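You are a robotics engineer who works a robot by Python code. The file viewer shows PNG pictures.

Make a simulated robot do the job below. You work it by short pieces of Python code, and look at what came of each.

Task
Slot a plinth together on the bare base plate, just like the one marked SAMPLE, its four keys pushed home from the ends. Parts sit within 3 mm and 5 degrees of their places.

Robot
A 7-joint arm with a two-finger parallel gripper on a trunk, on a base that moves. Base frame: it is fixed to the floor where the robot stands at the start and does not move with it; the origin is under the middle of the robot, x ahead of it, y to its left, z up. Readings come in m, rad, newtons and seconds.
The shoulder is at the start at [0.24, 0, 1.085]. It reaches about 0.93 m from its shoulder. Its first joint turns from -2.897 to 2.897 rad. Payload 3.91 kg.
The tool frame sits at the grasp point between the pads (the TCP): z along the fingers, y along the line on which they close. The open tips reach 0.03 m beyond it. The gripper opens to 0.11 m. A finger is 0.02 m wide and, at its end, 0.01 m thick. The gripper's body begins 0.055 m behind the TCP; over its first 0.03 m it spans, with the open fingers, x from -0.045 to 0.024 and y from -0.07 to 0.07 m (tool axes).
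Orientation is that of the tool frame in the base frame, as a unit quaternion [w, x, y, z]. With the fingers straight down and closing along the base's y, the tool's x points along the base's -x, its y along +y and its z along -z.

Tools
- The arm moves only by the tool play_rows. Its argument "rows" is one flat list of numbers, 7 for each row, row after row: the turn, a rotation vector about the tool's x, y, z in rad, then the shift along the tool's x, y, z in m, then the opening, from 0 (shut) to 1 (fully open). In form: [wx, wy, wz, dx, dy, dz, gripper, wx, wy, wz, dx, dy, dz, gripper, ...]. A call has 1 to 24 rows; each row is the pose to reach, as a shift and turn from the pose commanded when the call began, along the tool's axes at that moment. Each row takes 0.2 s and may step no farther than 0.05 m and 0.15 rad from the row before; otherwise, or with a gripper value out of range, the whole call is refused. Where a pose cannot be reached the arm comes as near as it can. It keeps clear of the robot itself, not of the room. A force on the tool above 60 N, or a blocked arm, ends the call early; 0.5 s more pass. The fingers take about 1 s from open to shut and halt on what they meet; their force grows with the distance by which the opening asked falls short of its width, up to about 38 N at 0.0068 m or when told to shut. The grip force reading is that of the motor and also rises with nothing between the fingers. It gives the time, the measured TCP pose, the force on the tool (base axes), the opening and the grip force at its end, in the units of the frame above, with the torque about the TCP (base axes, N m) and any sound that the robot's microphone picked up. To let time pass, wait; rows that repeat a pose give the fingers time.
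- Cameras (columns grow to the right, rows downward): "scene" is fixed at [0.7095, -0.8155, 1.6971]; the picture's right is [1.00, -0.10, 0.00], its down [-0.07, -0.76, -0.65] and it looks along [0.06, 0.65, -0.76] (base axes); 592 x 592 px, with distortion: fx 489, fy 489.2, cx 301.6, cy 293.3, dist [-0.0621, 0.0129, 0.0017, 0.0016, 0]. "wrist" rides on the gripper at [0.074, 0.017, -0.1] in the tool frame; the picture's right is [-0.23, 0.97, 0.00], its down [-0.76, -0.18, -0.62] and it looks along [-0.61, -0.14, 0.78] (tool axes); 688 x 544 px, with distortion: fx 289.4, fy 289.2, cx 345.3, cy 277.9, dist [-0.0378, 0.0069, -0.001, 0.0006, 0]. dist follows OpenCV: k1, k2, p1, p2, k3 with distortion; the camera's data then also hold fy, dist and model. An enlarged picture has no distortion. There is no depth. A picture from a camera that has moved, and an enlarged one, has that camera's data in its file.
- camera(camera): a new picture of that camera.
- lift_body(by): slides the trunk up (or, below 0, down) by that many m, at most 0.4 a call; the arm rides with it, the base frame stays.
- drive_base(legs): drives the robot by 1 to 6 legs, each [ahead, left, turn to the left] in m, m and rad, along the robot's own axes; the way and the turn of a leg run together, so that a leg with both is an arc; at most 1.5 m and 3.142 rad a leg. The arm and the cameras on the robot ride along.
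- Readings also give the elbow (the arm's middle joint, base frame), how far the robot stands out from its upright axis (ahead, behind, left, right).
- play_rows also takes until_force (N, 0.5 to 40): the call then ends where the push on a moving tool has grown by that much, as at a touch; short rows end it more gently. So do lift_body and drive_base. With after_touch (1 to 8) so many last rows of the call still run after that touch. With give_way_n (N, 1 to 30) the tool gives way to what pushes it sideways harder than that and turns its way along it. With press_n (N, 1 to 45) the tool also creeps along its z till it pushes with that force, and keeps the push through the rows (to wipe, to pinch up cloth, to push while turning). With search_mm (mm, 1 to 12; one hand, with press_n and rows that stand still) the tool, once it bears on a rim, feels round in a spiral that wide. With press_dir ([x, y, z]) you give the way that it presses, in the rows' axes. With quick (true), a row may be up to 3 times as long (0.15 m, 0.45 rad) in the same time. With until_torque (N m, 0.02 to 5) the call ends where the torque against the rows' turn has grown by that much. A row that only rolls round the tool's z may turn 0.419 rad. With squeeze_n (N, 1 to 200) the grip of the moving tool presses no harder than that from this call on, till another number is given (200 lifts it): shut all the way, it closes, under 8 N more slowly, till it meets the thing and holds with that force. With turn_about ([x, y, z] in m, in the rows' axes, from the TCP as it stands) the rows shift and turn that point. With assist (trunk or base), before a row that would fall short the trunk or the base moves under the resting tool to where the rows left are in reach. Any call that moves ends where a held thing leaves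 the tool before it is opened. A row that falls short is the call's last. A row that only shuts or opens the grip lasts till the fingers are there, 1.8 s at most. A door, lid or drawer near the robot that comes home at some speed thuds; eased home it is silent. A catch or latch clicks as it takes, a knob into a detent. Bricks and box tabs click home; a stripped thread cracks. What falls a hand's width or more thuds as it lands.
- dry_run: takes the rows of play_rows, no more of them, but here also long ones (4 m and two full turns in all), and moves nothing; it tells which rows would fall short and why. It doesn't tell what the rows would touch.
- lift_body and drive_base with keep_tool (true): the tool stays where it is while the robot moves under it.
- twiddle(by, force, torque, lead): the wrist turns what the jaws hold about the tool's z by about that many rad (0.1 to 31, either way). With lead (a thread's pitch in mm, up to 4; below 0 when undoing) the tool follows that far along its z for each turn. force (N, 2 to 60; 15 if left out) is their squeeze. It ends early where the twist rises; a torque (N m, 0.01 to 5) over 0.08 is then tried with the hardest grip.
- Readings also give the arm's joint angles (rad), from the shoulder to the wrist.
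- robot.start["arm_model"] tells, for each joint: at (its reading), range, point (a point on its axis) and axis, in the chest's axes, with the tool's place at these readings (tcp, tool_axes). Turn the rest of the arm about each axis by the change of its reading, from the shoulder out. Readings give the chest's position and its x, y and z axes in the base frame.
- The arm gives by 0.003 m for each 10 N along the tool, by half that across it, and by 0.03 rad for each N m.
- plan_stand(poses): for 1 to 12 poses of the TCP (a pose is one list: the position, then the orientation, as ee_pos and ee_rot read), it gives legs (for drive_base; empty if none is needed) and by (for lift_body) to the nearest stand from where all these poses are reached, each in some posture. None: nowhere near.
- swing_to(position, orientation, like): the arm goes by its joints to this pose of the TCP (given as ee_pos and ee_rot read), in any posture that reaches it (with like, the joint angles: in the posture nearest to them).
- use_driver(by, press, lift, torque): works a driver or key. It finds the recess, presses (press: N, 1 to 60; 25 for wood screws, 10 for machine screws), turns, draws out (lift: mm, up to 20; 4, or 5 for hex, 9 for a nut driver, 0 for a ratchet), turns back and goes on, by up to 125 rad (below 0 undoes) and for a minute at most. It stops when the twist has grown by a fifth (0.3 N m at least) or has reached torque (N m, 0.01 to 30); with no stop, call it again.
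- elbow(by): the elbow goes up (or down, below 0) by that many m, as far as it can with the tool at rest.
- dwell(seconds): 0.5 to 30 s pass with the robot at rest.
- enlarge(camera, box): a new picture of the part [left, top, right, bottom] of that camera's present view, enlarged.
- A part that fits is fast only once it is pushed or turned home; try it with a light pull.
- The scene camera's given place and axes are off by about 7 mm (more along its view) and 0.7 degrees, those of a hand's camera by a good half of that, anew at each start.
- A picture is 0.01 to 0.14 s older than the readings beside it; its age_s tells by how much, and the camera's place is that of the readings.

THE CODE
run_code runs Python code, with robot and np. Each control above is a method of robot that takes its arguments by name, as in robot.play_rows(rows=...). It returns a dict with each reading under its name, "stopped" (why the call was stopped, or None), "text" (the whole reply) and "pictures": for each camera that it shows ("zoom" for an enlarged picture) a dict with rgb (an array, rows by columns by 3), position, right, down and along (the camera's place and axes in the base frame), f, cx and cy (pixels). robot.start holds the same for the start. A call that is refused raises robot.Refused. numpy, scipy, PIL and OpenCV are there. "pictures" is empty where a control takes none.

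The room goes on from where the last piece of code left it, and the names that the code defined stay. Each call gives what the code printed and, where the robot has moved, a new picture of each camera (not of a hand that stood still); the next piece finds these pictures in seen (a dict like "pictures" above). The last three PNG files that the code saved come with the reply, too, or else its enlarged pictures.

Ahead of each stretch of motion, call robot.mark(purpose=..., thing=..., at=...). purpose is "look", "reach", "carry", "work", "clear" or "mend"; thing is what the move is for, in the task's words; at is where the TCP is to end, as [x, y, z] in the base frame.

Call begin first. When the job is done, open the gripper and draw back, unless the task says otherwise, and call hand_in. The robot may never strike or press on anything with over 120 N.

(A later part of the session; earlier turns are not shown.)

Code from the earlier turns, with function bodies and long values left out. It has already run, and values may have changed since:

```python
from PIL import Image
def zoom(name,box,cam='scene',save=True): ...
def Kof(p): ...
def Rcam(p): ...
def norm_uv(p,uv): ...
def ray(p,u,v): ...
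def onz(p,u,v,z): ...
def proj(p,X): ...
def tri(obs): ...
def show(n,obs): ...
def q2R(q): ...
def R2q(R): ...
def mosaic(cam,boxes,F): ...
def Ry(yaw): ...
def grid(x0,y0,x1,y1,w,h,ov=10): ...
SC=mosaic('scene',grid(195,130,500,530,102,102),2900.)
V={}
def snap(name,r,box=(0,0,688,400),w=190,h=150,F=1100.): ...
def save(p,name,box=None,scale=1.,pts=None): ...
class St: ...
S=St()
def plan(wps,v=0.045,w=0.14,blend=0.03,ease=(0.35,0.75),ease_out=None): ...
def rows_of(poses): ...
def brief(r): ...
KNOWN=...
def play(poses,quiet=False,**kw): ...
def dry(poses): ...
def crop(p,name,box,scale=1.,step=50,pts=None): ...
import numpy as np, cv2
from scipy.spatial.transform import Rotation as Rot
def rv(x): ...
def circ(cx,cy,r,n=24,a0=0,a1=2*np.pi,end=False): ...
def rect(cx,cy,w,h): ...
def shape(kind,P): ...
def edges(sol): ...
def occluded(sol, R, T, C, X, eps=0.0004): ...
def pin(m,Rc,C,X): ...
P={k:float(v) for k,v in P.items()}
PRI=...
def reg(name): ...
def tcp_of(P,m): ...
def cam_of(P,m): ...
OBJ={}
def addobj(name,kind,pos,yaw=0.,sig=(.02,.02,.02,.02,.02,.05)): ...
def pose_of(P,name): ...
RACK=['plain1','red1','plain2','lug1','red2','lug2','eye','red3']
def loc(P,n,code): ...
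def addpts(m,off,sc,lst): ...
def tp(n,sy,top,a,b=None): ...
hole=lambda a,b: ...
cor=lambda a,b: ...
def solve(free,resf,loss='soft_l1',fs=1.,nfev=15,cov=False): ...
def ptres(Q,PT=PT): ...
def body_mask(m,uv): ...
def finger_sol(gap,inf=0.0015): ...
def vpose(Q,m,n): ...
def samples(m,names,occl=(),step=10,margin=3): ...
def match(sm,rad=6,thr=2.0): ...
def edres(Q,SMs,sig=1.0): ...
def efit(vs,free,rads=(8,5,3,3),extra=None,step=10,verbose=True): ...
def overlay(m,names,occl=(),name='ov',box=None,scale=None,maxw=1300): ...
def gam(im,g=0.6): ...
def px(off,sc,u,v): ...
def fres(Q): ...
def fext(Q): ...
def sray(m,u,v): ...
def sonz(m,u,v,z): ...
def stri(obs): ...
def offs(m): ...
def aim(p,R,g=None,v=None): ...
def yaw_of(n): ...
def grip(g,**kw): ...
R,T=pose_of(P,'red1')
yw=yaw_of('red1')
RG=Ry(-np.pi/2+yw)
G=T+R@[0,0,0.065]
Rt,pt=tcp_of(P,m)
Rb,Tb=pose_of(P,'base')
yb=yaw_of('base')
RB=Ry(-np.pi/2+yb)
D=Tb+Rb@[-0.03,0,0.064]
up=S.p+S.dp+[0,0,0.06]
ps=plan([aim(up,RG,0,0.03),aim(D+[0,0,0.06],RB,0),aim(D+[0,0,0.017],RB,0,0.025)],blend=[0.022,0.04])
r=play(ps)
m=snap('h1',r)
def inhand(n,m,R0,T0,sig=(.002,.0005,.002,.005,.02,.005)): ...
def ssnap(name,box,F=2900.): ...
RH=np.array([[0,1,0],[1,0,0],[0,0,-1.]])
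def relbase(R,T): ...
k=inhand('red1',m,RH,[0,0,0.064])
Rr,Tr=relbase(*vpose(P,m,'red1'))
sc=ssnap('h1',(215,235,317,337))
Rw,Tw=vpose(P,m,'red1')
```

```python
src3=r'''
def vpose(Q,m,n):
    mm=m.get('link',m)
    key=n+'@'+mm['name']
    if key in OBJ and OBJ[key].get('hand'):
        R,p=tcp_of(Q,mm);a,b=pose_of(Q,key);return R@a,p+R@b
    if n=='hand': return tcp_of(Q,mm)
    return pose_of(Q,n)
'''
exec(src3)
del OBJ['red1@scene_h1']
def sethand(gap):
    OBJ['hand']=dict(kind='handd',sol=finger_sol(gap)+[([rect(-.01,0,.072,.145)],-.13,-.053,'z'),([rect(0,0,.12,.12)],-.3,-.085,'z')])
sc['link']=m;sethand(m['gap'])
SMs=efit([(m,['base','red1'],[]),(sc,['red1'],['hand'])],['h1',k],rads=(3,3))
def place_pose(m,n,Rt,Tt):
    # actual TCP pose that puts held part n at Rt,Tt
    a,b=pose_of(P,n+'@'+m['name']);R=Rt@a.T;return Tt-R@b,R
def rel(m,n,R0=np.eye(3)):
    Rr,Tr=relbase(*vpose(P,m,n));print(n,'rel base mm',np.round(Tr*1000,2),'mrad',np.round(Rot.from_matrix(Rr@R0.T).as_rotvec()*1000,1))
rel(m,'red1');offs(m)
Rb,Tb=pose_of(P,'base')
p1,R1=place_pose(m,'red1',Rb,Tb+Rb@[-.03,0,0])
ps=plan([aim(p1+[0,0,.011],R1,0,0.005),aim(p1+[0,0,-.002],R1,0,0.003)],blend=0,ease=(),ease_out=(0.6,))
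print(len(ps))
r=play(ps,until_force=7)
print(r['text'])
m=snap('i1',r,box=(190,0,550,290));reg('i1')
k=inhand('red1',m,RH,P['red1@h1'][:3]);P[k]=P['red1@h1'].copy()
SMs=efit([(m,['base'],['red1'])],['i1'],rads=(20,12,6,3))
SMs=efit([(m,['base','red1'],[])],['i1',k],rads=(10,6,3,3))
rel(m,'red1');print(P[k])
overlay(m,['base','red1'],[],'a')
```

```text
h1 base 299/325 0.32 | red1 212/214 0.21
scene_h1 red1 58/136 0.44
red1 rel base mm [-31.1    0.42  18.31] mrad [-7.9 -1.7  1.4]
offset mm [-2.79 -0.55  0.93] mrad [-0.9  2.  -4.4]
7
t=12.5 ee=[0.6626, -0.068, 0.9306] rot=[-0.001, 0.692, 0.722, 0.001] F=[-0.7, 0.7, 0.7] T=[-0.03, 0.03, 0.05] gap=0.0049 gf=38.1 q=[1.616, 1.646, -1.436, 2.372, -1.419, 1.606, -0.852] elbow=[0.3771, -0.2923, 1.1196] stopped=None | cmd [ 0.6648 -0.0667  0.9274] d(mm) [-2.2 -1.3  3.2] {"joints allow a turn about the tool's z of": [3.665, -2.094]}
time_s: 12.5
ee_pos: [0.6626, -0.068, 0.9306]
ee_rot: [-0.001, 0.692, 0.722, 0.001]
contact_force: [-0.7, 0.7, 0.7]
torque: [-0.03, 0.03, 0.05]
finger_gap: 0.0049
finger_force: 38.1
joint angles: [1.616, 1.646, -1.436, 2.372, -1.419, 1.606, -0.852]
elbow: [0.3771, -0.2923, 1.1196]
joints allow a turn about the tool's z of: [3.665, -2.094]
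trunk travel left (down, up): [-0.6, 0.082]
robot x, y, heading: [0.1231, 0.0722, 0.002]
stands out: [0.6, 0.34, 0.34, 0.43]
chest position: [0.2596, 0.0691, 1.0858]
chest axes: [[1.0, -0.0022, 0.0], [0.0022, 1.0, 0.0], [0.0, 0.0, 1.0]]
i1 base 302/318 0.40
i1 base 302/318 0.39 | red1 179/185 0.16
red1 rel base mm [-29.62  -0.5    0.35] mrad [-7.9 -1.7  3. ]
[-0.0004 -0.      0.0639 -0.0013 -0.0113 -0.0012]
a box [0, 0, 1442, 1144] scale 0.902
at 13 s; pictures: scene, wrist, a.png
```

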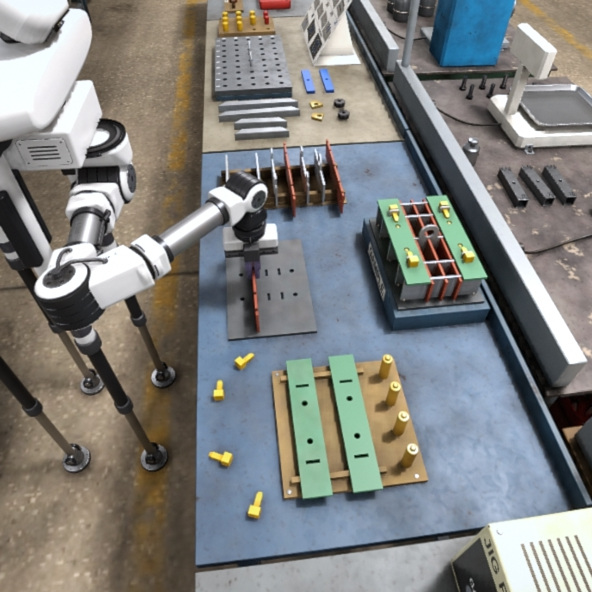

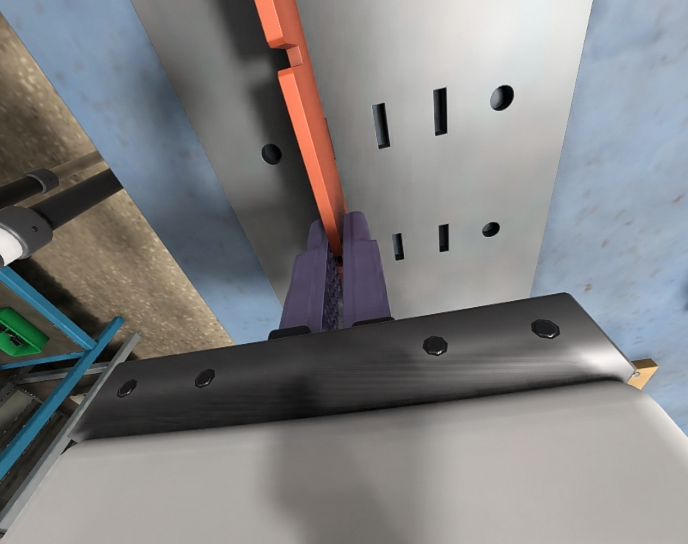

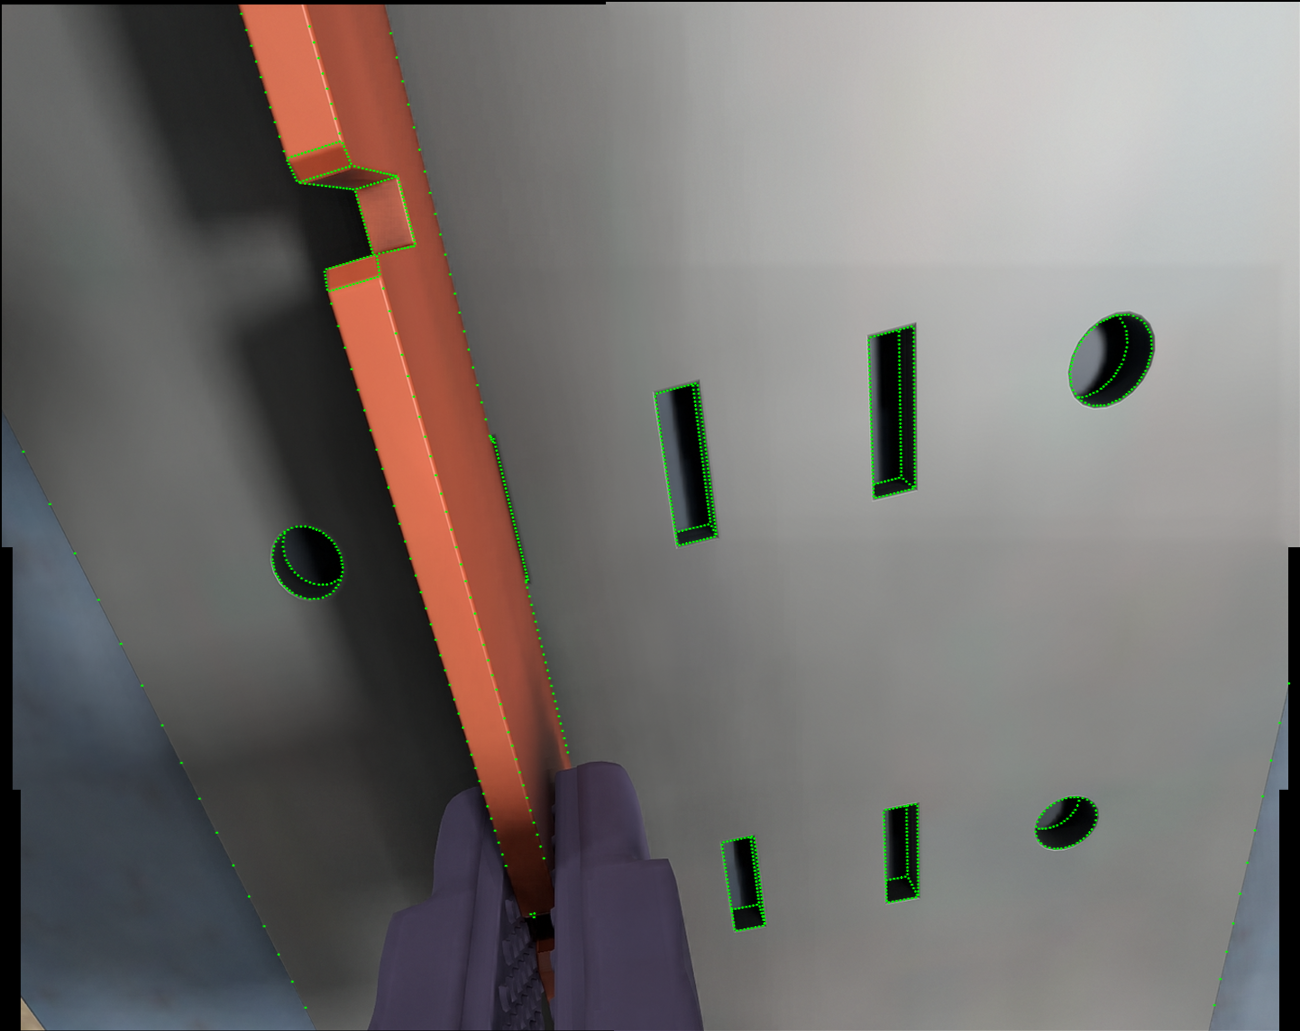

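```python
def setobj(n,R,T,sig=(.0007,.0007,.0003,.002,.005,.005)):
    OBJ[n]['R0']=R.copy();P[n]=np.r_[T,0,0,0];PRI[n]=(P[n].copy(),np.array(sig))
def freeze(m,names):  # keep old poses for old views
    for n in names:
        k=n+'@'+m['name']
for n in RACK: PRI[n]=(P[n].copy(),np.array([.0003,.0003,.0002,.001,.003,.001]))
RACKPOSE={n:pose_of(P,n) for n in RACK}
OFF={'rack':(np.array([-1.76,-1.18,-.78])/1000,rv(np.array([-.5,1.3,-5.9])/1000)),'base':(S.dp.copy(),S.dR.copy())}
def use(z): S.dp,S.dR=OFF[z][0].copy(),OFF[z][1].copy()
def keep(z): OFF[z]=(S.dp.copy(),S.dR.copy())
setobj('red1',Rb,Tb+Rb@[-.0297,-.0003,0])
inrack=[n for n in RACK if n!='red1'];placed=['red1']
def look(name,r,names,occl,box=(0,0,688,400),rads=(20,12,6,3),**kw):
    m=snap(name,r,box=box,**kw);reg(name)
    efit([(m,names,occl)],[name],rads=rads);return m
def to_rack(n,along=0.,h=0.065,zc=0.998,op=0.024,rel_gap=0.016,thing='',rise=0.06):
    cur=S.p.copy()
    robot.mark(purpose='clear',thing=S.thing,at=list(cur+[0,0,rise]))
    grip(rel_gap)
    R,T=pose_of(P,n);S.RG=Ry(-np.pi/2+yaw_of(n));G=T+R@[0,along,h];S.G=G
    use('rack');S.thing=thing
    robot.mark(purpose='reach',thing=thing,at=list(G))
    a=aim([G[0],G[1],zc+.01],S.RG,op)
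    ps=plan([(np.r_[cur[:2],max(zc,cur[2]+rise)],None,rel_gap,0.035),a,aim(G,S.RG,op,0.03)],blend=[0.025,0.025])
    r=play(ps);return r
S.thing='long red rib'
r=to_rack('red2',thing='second long red rib')
m=look('g2',r,inrack,['rack'],box=(100,0,640,290));offs(m);keep('rack')
def intool(m,n):
    Rt,pt=tcp_of(P,m);R,T=pose_of(P,n);print(n,'in tool mm',np.round(Rt.T@(T-pt)*1000,2),'mrad',np.round(Rot.from_matrix(Rt.T@R@RH.T).as_rotvec()*1000,1));return Rt.T@R,Rt.T@(T-pt)
S.ih=intool(m,'red2')
sc=ssnap('a2',(215,235,317,337))
efit([(sc,['red1'],['base'])],['red1'],rads=(5,3,3));rel(sc,'red1')
overlay(sc,['base','red1'],[],'a',scale=1.5)
```

```text
t=13.7 ee=[0.6628, -0.0681, 0.9306] rot=[-0.001, 0.692, 0.722, 0.001] F=[-0.2, -0.2, -0.3] T=[-0.06, 0.01, 0.01] gap=0.0158 gf=0.0 q=[1.614, 1.648, -1.436, 2.37, -1.419, 1.606, -0.852] elbow=[0.3812, -0.2917, 1.1177] stopped=None | cmd [ 0.6648 -0.0667  0.9274] d(mm) [-2.  -1.4  3.2] {'mean force': [-0.02, -0.07, -1.85], "joints allow a turn about the tool's z of": [3.491, -2.094]}
t=17.2 ee=[0.7631, 0.2974, 0.9378] rot=[0.001, 0.693, 0.721, 0.001] F=[0.8, -1.0, -0.3] T=[-0.01, 0.02, -0.01] gap=0.0239 gf=0.1 q=[0.461, 1.806, -1.585, 1.932, -1.356, 1.475, -0.152] elbow=[0.6879, -0.0565, 1.1692] stopped=None | cmd [0.7666 0.2987 0.936 ] d(mm) [-3.5 -1.3  1.8] {"joints allow a turn about the tool's z of": [3.142, -2.793]}
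g2 plain1 46/51 0.38 | plain2 180/181 1.25 | lug1 410/423 0.52 | red2 281/293 0.60 | lug2 383/397 0.29 | eye 422/426 0.35 | red3 111/122 0.55
offset mm [-2.81 -1.65  1.03] mrad [-0.2 -0.9 -7.3]
red2 in tool mm [ 0.4   0.83 66.81] mrad [ 3.5 -0.4 -1.4]
scene_a2 red1 88/233 0.12
red1 rel base mm [-29.64  -0.24   0.02] mrad [ 0.  -0.1  0.7]
a box [21, 0, 606, 606] scale 1.5
at 17 s; pictures: scene, wrist, a.png
```

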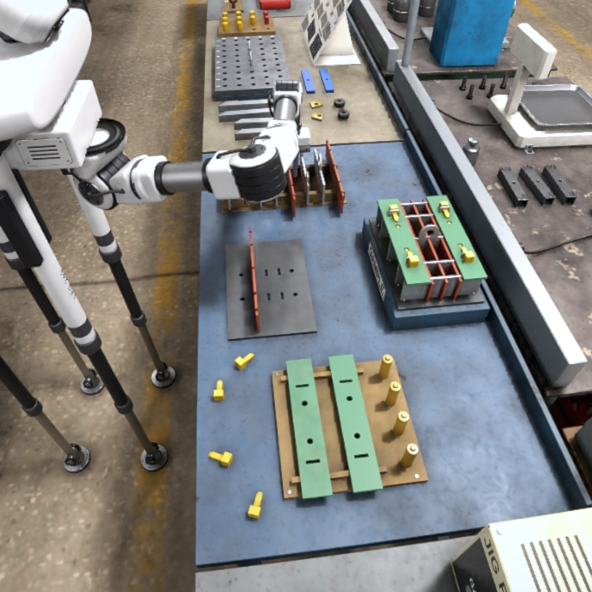

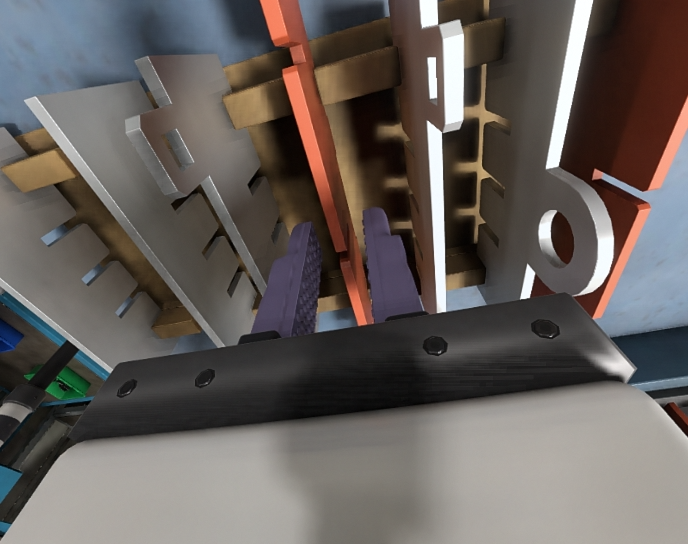

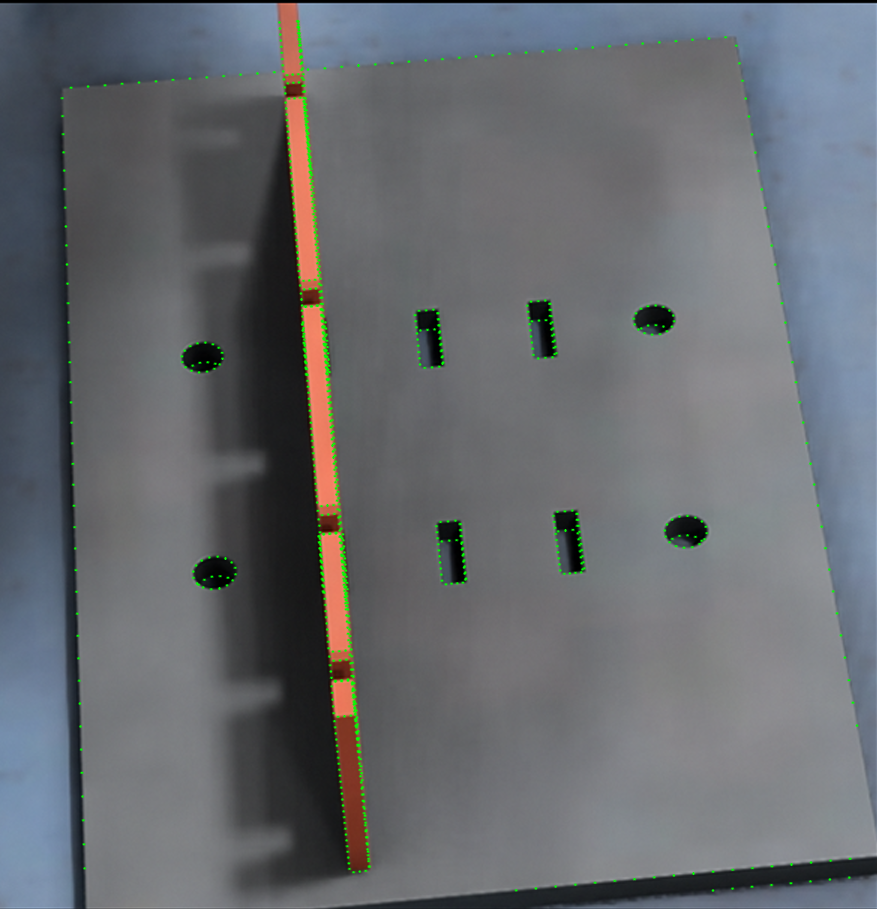

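```python
def carry_red(n,x,hn,lift=0.105):
    r=grip(0.0);assert 0.001<r['finger_gap']<0.007
    inrack.remove(n)
    Rb,Tb=pose_of(P,'base');RB=Ry(-np.pi/2+yaw_of('base'))
    D=Tb+Rb@[x,0,0]-RB@[S.ih[1][0],0,S.ih[1][2]]
    robot.mark(purpose='carry',thing=S.thing,at=list(D))
    up=(S.p+[0,0,lift],S.R.copy(),0,0.035);use('base')
    ps=plan([up,aim(D+[0,0,lift-0.005],RB,0),aim(D+[0,0,0.016],RB,0,0.035)],blend=[0.04,0.04])
    r=play(ps)
    m=snap(hn,r,box=(100,0,640,290));reg(hn)
    k=inhand(n,m,RH,[S.ih[1][0],0,S.ih[1][2]],sig=(.001,.0003,.0005,.003,.001,.003))
    efit([(m,['base'],[n]+placed)],[hn],rads=(20,12,6,3),verbose=False)
    sc=ssnap(hn,(215,235,317,337));sc['link']=m;sethand(m['gap'])
    efit([(m,['base',n],placed),(sc,[n],['hand']+placed)],[hn,k],rads=(8,5,3,3))
    print(P[k]);offs(m);keep('base');rel(m,n);return m,sc
m,sc=carry_red('red2',0,'h2')
overlay(m,['base','red2']+placed,[],'a')
```

```text
t=18.2 ee=[0.7634, 0.2969, 0.9381] rot=[0.001, 0.693, 0.721, 0.001] F=[1.2, -0.3, 0.8] T=[0.03, -0.03, 0.01] gap=0.0049 gf=38.0 q=[0.461, 1.806, -1.585, 1.932, -1.358, 1.475, -0.152] elbow=[0.6879, -0.0565, 1.1692] stopped=None | cmd [0.7666 0.2987 0.936 ] d(mm) [-3.2 -1.8  2.1] {'mean force': [0.5, -0.03, 0.41], "joints allow a turn about the tool's z of": [3.142, -2.793]}
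t=21.7 ee=[0.6914, -0.0683, 0.9482] rot=[0.001, 0.693, 0.721, 0.001] F=[-0.2, 0.5, -5.3] T=[0.01, 0.0, 0.02] gap=0.0049 gf=38.1 q=[1.543, 1.709, -1.431, 2.278, -1.377, 1.585, -0.866] elbow=[0.4031, -0.2862, 1.1397] stopped=None | cmd [ 0.6945 -0.0657  0.9478] d(mm) [-3.1 -2.6  0.4] {"joints allow a turn about the tool's z of": [2.443, -2.094]}
h2 base 225/252 0.33 | red2 214/222 0.21
scene_h2 red2 55/137 0.37
[ 0.0004  0.      0.0668 -0.0016  0.      0.0002]
offset mm [-2.13 -2.43 -0.91] mrad [-1.4 -0.9 -5.7]
red2 rel base mm [ 0.78 -1.91 14.12] mrad [-0.6 -4.4 -1.4]
a box [14, 0, 1638, 1157] scale 0.8
at 22 s; pictures: scene, wrist, a.png
```

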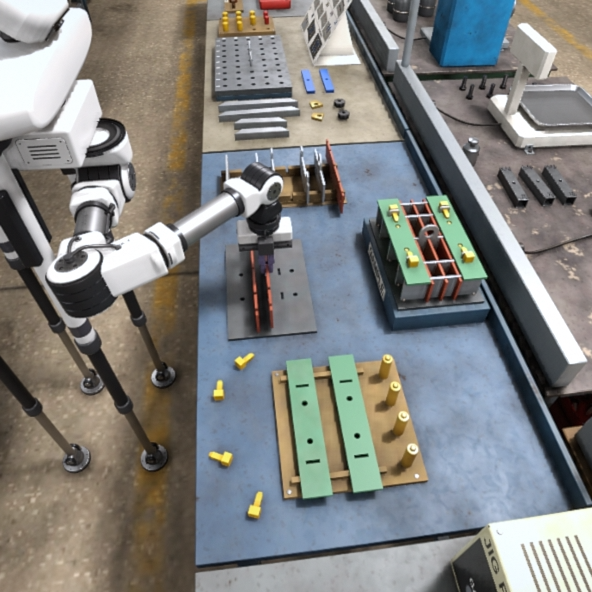

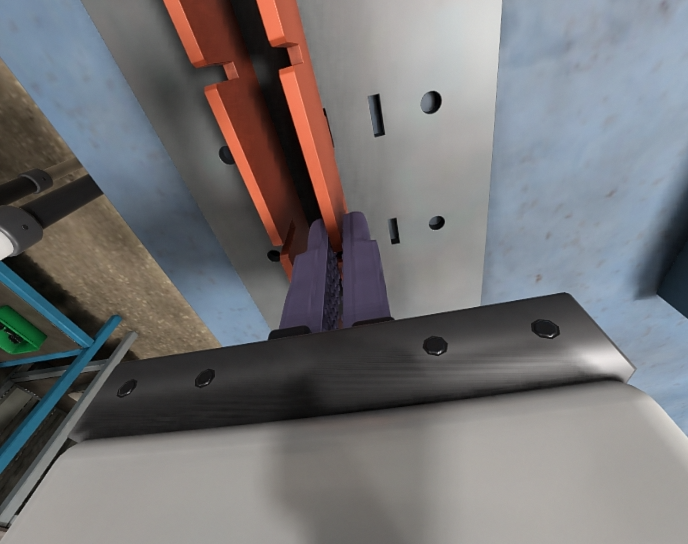

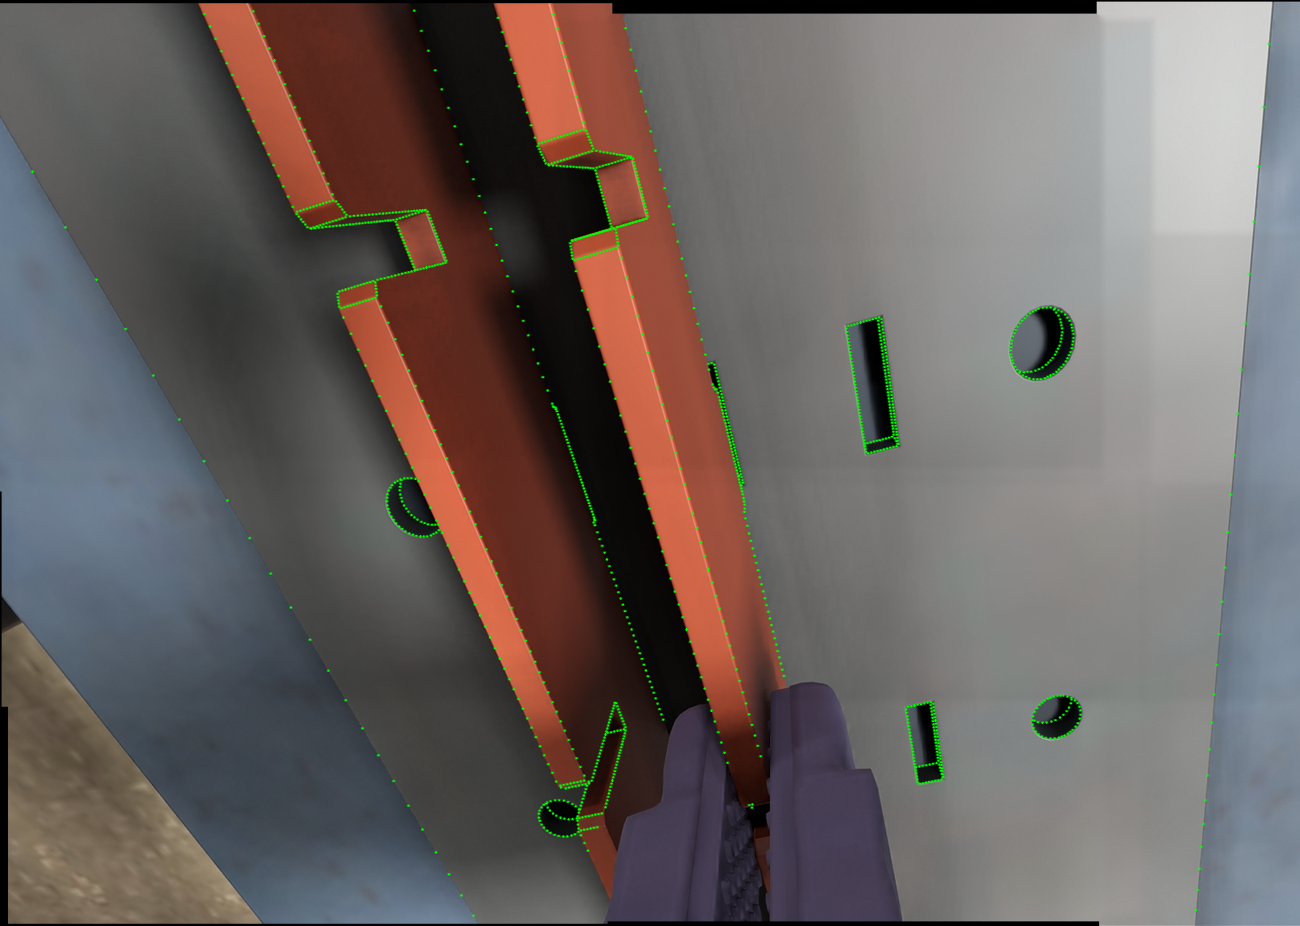

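```python
def seat(m,n,Rt,Tt,z1,vn,others,F=8,over=0.002,v=0.003,box=(190,0,550,290),ref=None,**kw):
    p1,R1=place_pose(m,n,Rt,Tt)
    ps=plan([aim(p1+[0,0,z1],R1,None,0.004),aim(p1+[0,0,-over],R1,None,v)],blend=0,ease=(),ease_out=(0.6,))
    r=play(ps,until_force=F,**kw)
    return check(m,n,r,vn,others,box,ref)
def check(m,n,r,vn,others,box=(190,0,550,290),ref=None):
    ref=ref or ['base']
    m2=snap(vn,r,box=box);reg(vn);k0=n+'@'+m['name']
    k=inhand(n,m2,OBJ[k0]['R0'],P[k0][:3]);P[k]=P[k0].copy();PRI[k]=(P[k0].copy(),PRI[k0][1])
    oth=[o for o in others if o not in ref]
    efit([(m2,ref,[n]+oth)],[vn],rads=(20,12,6,3),verbose=False)
    efit([(m2,ref+[n],oth)],[vn,k],rads=(10,6,3,3))
    rel(m2,n,S.Rrel);print('in hand',P[k]);return m2
S.Rrel=np.eye(3)
m=seat(m,'red2',Rb,Tb+Rb@[0,0,0],0.0105,'i2',placed)
overlay(m,['base','red2']+placed,[],'a')
```

```text
t=23.8 ee=[0.6912, -0.0656, 0.9336] rot=[0.001, 0.693, 0.721, 0.001] F=[1.9, -3.9, -5.2] T=[-0.04, -0.1, 0.01] gap=0.0049 gf=37.9 q=[1.543, 1.695, -1.464, 2.293, -1.41, 1.566, -0.855] elbow=[0.405, -0.2869, 1.132] stopped=stopped in row 6: the force on the tool changed by as much as was asked; the commanded pose now lies on the row's line, as far along as the tool got | cmd [ 0.694  -0.0638  0.9317] d(mm) [-2.8 -1.8  1.9] {"joints allow a turn about the tool's z of": [2.967, -2.094], 'stopped in row 6': "the force on the tool changed by as much as was asked; the commanded pose now lies on the row's line, as far along as the tool got"}
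STOPPED: time_s: 23.8
ee_pos: [0.6912, -0.0656, 0.9336]
ee_rot: [0.001, 0.693, 0.721, 0.001]
contact_force: [1.9, -3.9, -5.2]
torque: [-0.04, -0.1, 0.01]
finger_gap: 0.0049
finger_force: 37.9
joint angles: [1.543, 1.695, -1.464, 2.293, -1.41, 1.566, -0.855]
elbow: [0.405, -0.2869, 1.132]
joints allow a turn about the tool's z of: [2.967, -2.094]
trunk travel left (down, up): [-0.601, 0.081]
robot x, y, heading: [0.1231, 0.0722, 0.002]
stands out: [0.629, 0.34, 0.34, 0.427]
chest position: [0.2594, 0.0696, 1.0858]
chest axes: [[1.0, -0.0022, -0.0004], [0.0022, 1.0, 0.0003], [0.0004, -0.0003, 1.0]]
stopped in row 6: the force on the tool changed by as much as was asked; the commanded pose now lies on the row's line, as far along as the tool got
i2 base 208/233 0.26 | red2 198/218 0.20
red2 rel base mm [-0.22  0.39  0.07] mrad [-0.2 -6.3  0.5]
in hand [ 0.0004  0.      0.0671 -0.0029  0.     -0.001 ]
a box [0, 0, 1340, 1144] scale 0.962
at 24 s; pictures: scene, wrist, a.png
```

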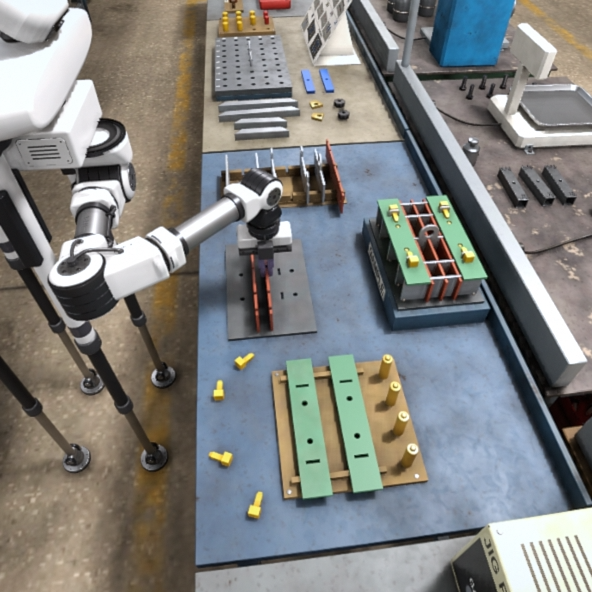

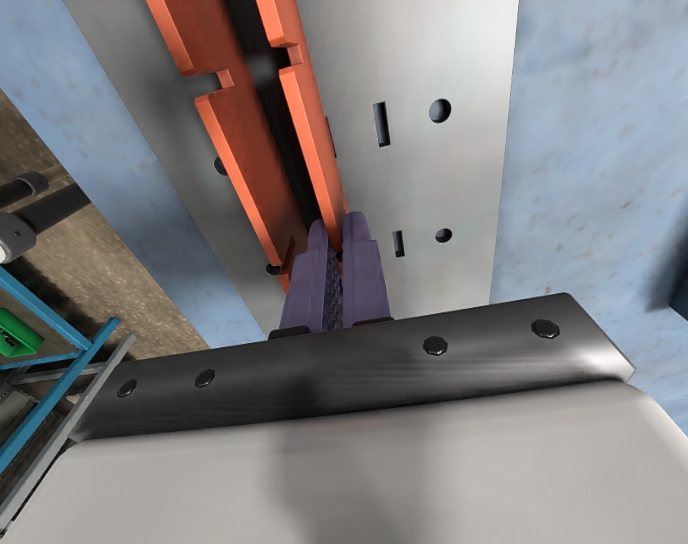

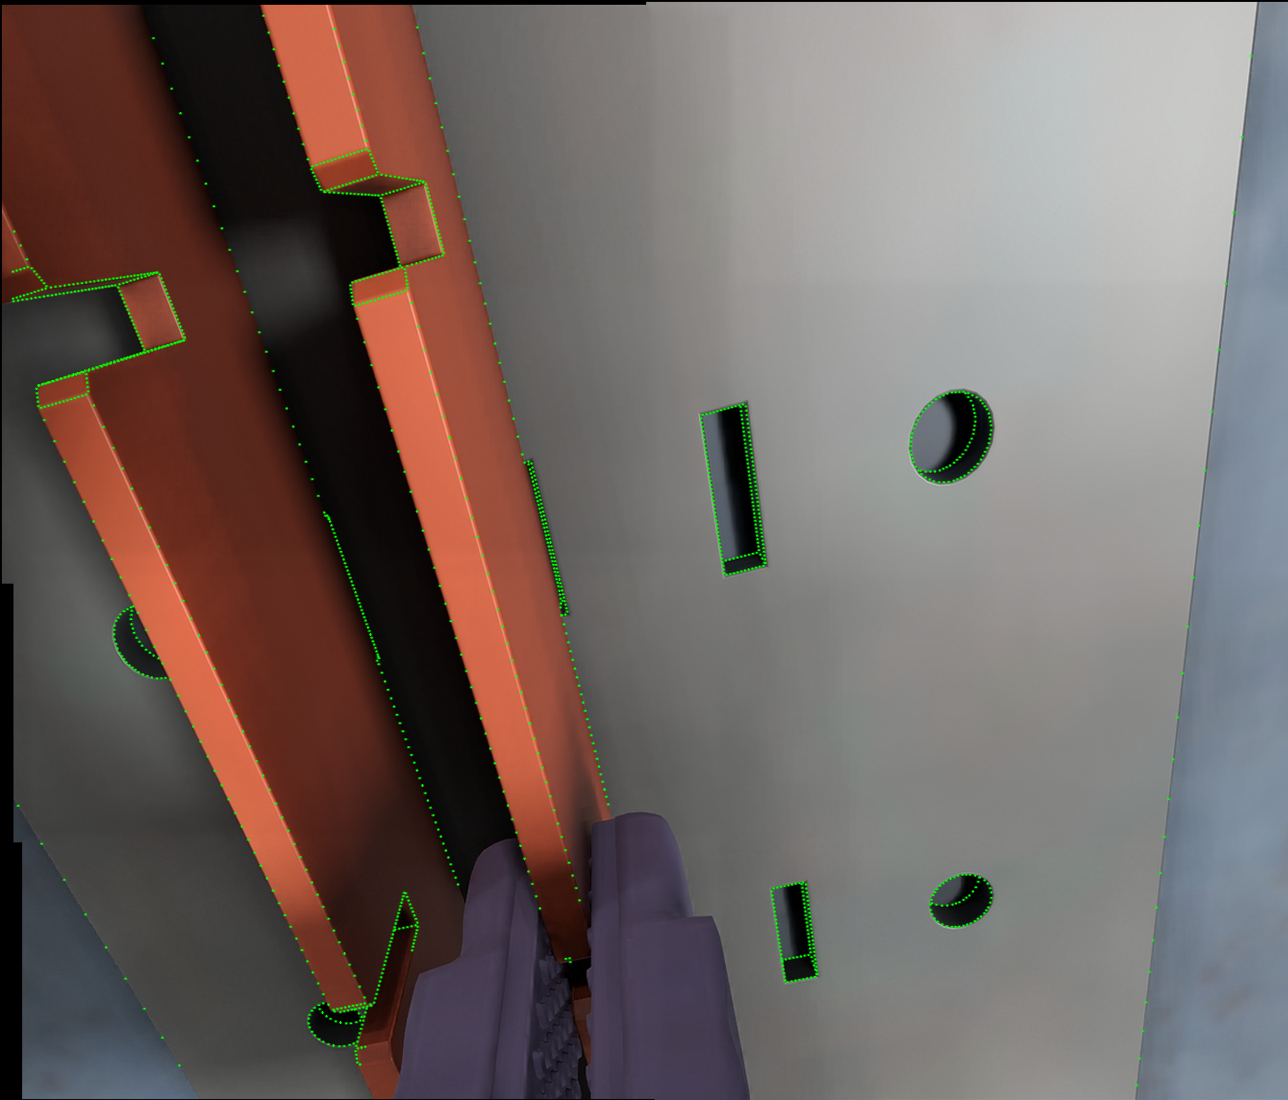

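```python
import re
def play(poses,quiet=False,**kw):
    i=0
    while i<len(poses):
        ch=poses[i:i+24];i+=24;p0=S.p.copy();R0=S.R.copy()
        r=robot.play_rows(rows=rows_of(ch),**kw)
        S.r=r
        S.p,S.R,S.g=ch[-1][0].copy(),ch[-1][1].copy(),ch[-1][2]
        if r['stopped']:
            mm=re.search(r'row (\d+)',r['stopped']);k=int(mm.group(1))-1 if mm else len(ch)-1
            a=ch[k-1][0] if k>0 else p0;b=ch[k][0];d=b-a;e=np.array(r['ee_pos'])-S.dp
            t=(e-a)@d/max(d@d,1e-12);S.p=a+d*min(t,1.);S.R=ch[k][1].copy();S.g=ch[k][2]
        S.log.append((S.p.copy(),S.R.copy(),{k:v for k,v in r.items() if k!='pictures'},kw))
        if not quiet:
            print(brief(r),'| cmd',S.p,'d(mm)',np.round((np.array(r['ee_pos'])-S.p)*1000,1),{k:v for k,v in r.items() if k not in KNOWN and not k.startswith('stopped') and not k.startswith('joints allow')})
        if r['stopped']: break
    return r
S.p=np.array([0.694,-0.0638,0.9332])
setobj('red2',Rb,Tb+Rb@[-.0002,.0004,0]);placed.append('red2')
r=to_rack('red3',thing='third long red rib',zc=1.005)
m=look('g3',r,inrack,['rack'],box=(100,0,640,290));offs(m);keep('rack')
S.ih=intool(m,'red3')
```

```text
t=24.6 ee=[0.6896, -0.0643, 0.9328] rot=[-0.002, 0.692, 0.721, -0.001] F=[0.3, -0.2, 0.0] T=[0.02, -0.02, 0.0] gap=0.0159 gf=0.0 q=[1.538, 1.695, -1.466, 2.29, -1.405, 1.569, -0.853] elbow=[0.405, -0.2855, 1.1352] stopped=None | cmd [ 0.694  -0.0638  0.9332] d(mm) [-4.4 -0.5 -0.4] {'mean force': [1.04, -1.32, -1.41]}
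t=28.2 ee=[0.8916, 0.305, 0.9341] rot=[0.001, 0.693, 0.721, -0.001] F=[0.8, 0.4, 0.3] T=[0.01, 0.01, 0.02] gap=0.0238 gf=0.1 q=[0.307, 1.778, -1.669, 1.456, -1.354, 1.503, -0.483] elbow=[0.7069, -0.005, 1.1574] stopped=None | cmd [0.8935 0.3044 0.9342] d(mm) [-1.9  0.6 -0.1] {}
g3 lug1 38/42 0.73 | lug2 137/177 0.30 | eye 233/269 0.14 | red3 271/307 0.24
offset mm [-1.91  0.01 -0.31] mrad [-2.8 -0.2 -7.3]
red3 in tool mm [-1.44 -0.86 63.67] mrad [-1.6  2.9  0. ]
at 28 s; pictures: scene, wrist, 160_zoom.png, 161_zoom.png, 162_zoom.png
```

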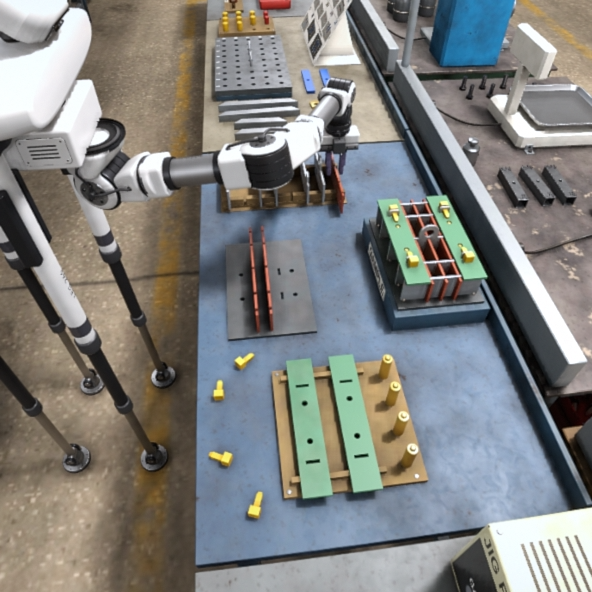

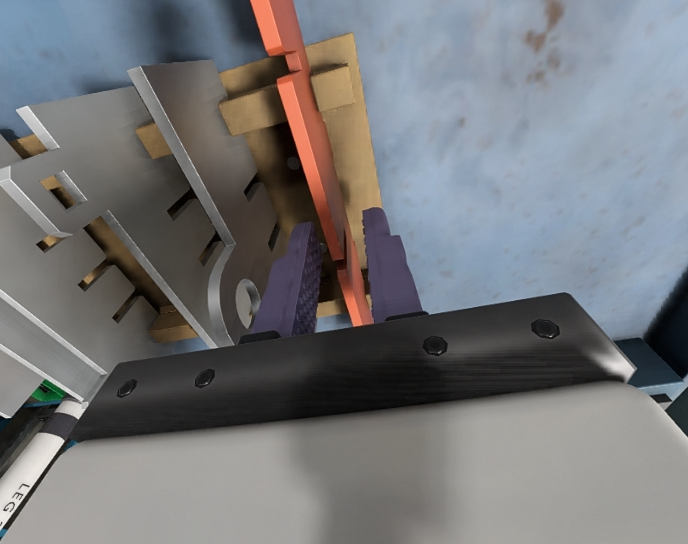

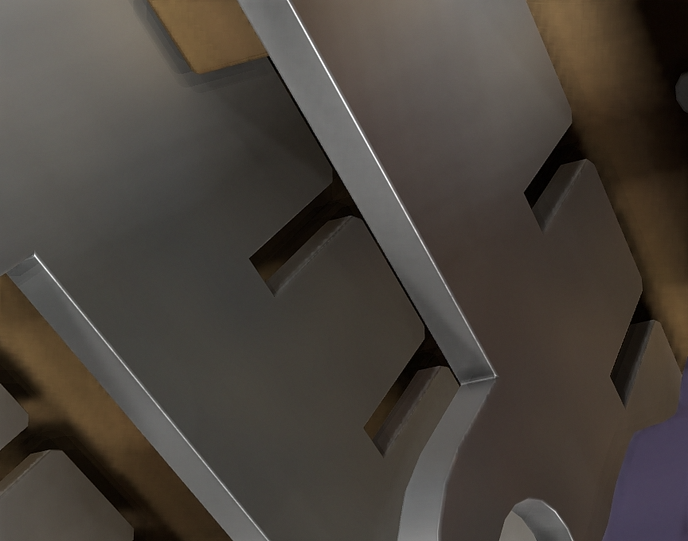

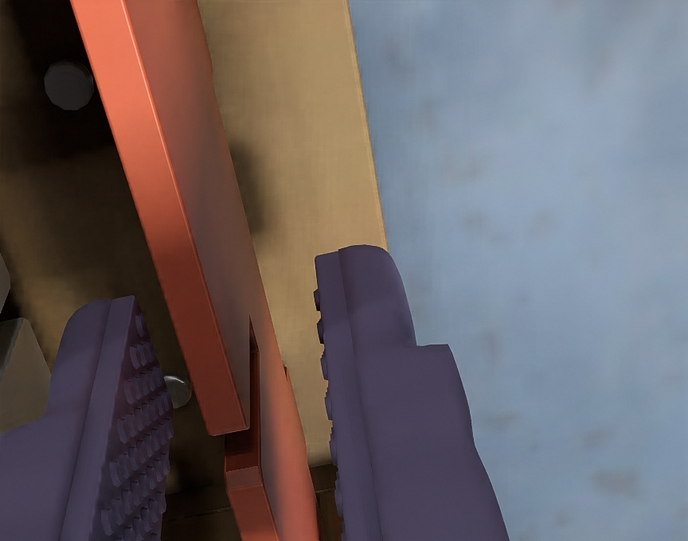

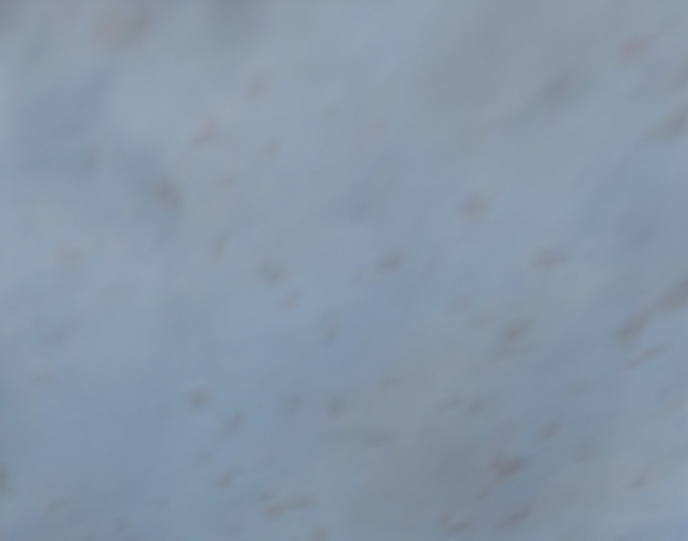

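```python
addobj('sbase','base',[1.03,-0.05,0.9],0.04,sig=(.05,.05,.05,.0005,.0005,.05))
pts=[]
for code,u,v in [((lambda P:(-.085,.135,.065)),146,91),((lambda P:(.085,.135,.065)),766,46),((lambda P:(.085,-.135,.065)),1138,776),((lambda P:(-.085,-.135,.065)),412,840),(cor(-1,1),74,262),(cor(-1,-1),333,1064),(cor(1,-1),1108,993),((lambda P:(-.06,.0375,.065)),330,326),((lambda P:(.06,-.0375,.065)),890,494)]:
    pts.append((SC,'sbase',code,px((1000,370),1.5,u,v)))
e=solve(['sbase'],lambda Q:ptres(Q,pts));print(P['sbase'],np.round(e*1.5,1))
Image.new('RGB',(8,8)).save('a.png')
```

```text
[ 1.0514 -0.0508  0.9165 -0.0001 -0.      0.0003] [-0.1 -0.5 -0.2  0.2 -0.8  2.3 -0.2  1.4  0.2 -3.1  1.1 -1.3  1.3 -0.8 -0.5  0.3 -0.5  0.4]
at 28 s; pictures: a.png
```

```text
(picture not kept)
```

```python
MEANOFF=(np.array([-2.5,-1.1,0.])/1000,rv(np.array([-1.2,0.3,-5.7])/1000))
OFF['base']=MEANOFF;OFF['rack']=(np.array([-2.1,-1.0,0.])/1000,rv(np.array([-1.2,0.1,-6.8])/1000))
m,sc=carry_red('red3',0.03,'h3',lift=0.115)
efit([(m,placed,['red3','base']),(sc,placed,['hand','red3','base'])],placed,rads=(5,3,3))
for n in placed: rel(m,n)
overlay(m,['base','red3']+placed,[],'a')
```

```text
t=29.0 ee=[0.8893, 0.3055, 0.9352] rot=[0.001, 0.693, 0.721, -0.001] F=[-0.1, -0.5, 0.3] T=[0.01, 0.01, -0.01] gap=0.0051 gf=39.0 q=[0.307, 1.78, -1.667, 1.456, -1.353, 1.504, -0.483] elbow=[0.7062, -0.0031, 1.1578] stopped=None | cmd [0.8935 0.3044 0.9342] d(mm) [-4.2  1.1  1. ] {'mean force': [-0.12, 0.14, 0.34]}
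t=32.7 ee=[0.7208, -0.0633, 0.9473] rot=[0.0, 0.693, 0.721, 0.0] F=[0.0, -0.2, -5.6] T=[0.05, -0.03, -0.02] gap=0.0051 gf=38.3 q=[1.461, 1.693, -1.442, 2.197, -1.398, 1.604, -0.866] elbow=[0.4323, -0.2844, 1.1371] stopped=None | cmd [ 0.7241 -0.062   0.9456] d(mm) [-3.3 -1.3  1.7] {}
h3 base 125/126 0.34 | red3 202/220 0.20
scene_h3 red3 99/137 0.32
[-0.0016  0.      0.0644 -0.0013  0.0004 -0.0002]
offset mm [-3.21 -2.25  0.8 ] mrad [-2.  -0.4 -6. ]
red3 rel base mm [29.3  -1.31 16.04] mrad [-0.4 -1.8 -0.2]
h3 red1 239/284 0.29 | red2 275/291 0.15
scene_h3 red1 69/172 0.33 | red2 87/173 0.26
red1 rel base mm [-29.7   -0.37  -0.  ] mrad [-0.4 -0.3  2.4]
red2 rel base mm [-0.32  0.31  0.14] mrad [-1.  -0.4  1.2]
a box [0, 0, 1412, 1157] scale 0.921
at 33 s; pictures: scene, wrist, a.png
```

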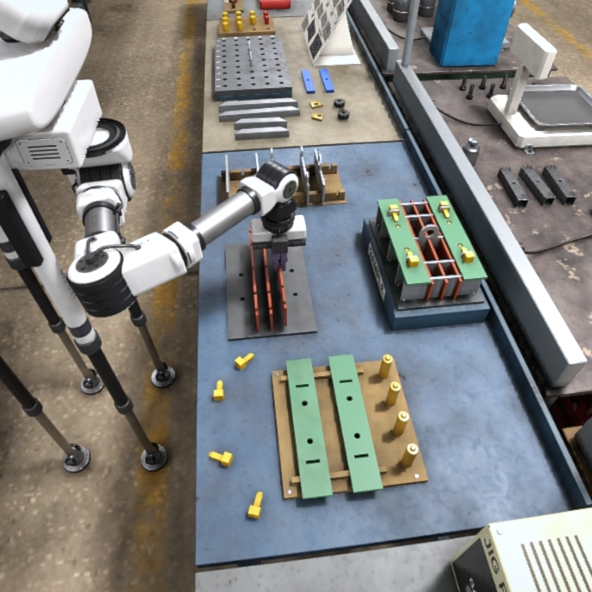

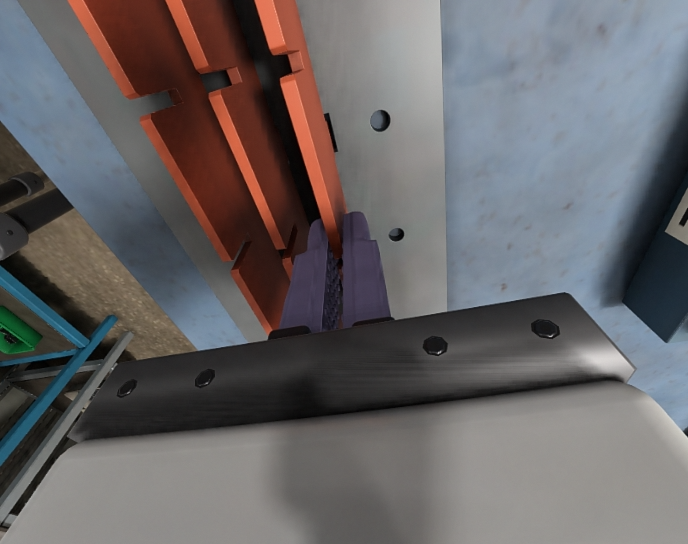

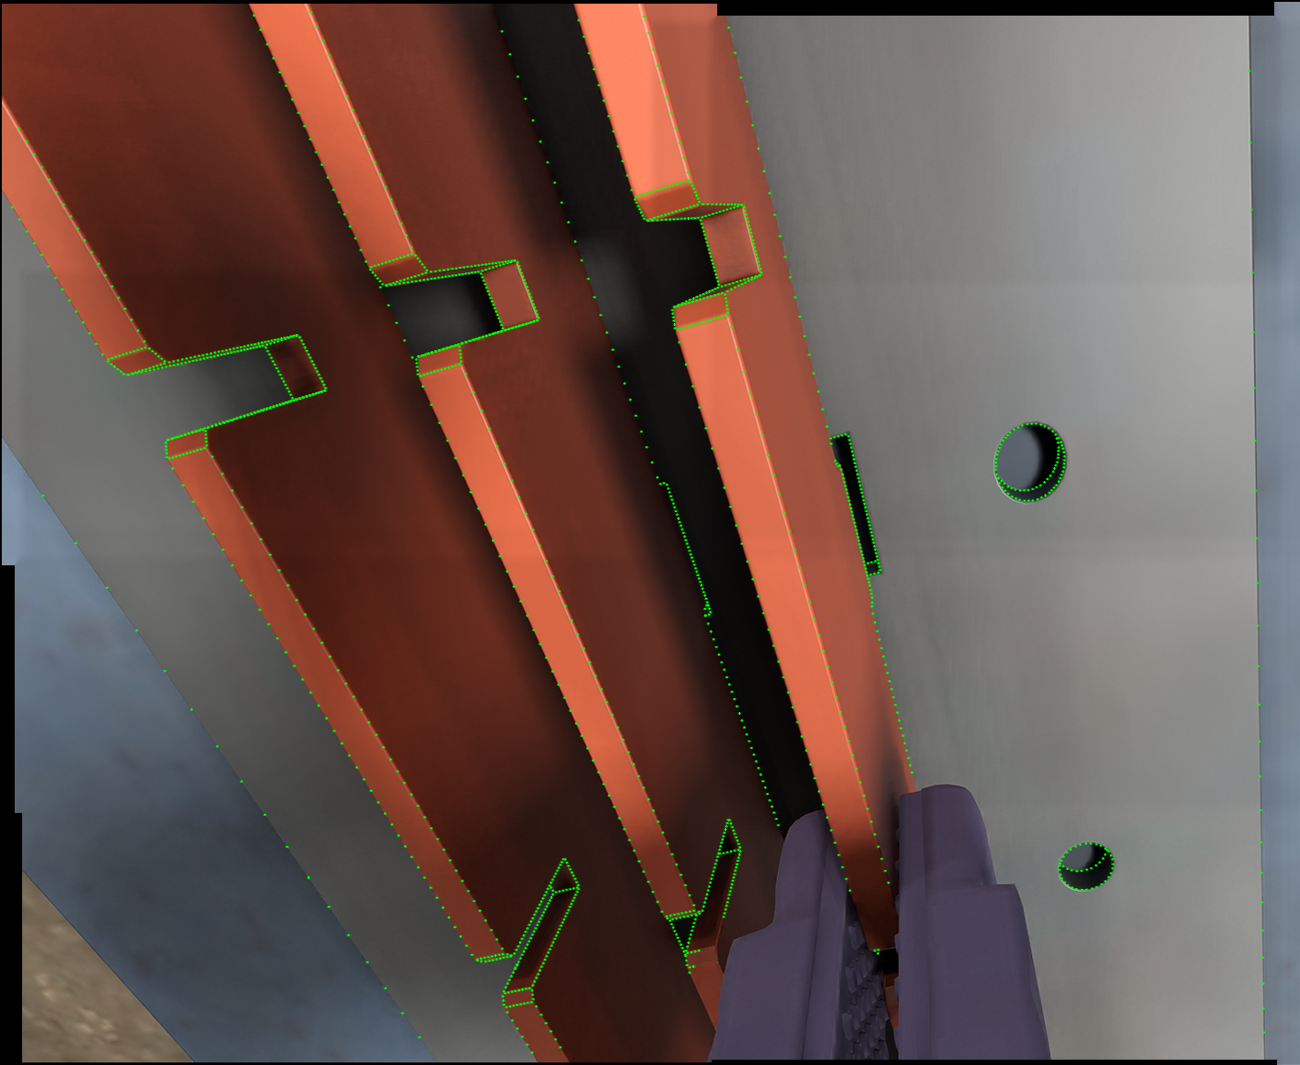

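```python
S.dp=np.array([-3.05,-1.6,0.5])/1000
m=seat(m,'red3',Rb,Tb+Rb@[0.03,0,0],0.0105,'i3',placed,F=9,box=(100,0,470,290),ref=['base']+placed)
overlay(m,['base','red3']+placed,[],'a')
```

```text
t=34.1 ee=[0.7204, -0.063, 0.9318] rot=[0.0, 0.693, 0.721, 0.0] F=[0.2, -1.2, 2.5] T=[0.03, 0.02, -0.03] gap=0.0051 gf=37.8 q=[1.454, 1.676, -1.478, 2.203, -1.435, 1.583, -0.859] elbow=[0.4371, -0.2798, 1.1278] stopped=None | cmd [ 0.7247 -0.0614  0.9278] d(mm) [-4.3 -1.6  4. ] {}
i3 base 112/117 0.36 | red1 163/261 0.21 | red2 246/298 0.19 | red3 185/206 0.15
red3 rel base mm [30.27 -0.05  0.21] mrad [-1.7 -2.6 -0.1]
in hand [-0.0016 -0.      0.0647 -0.0017  0.0004 -0.0002]
a box [0, 0, 1428, 1153] scale 0.91
at 34 s; pictures: scene, wrist, a.png
```

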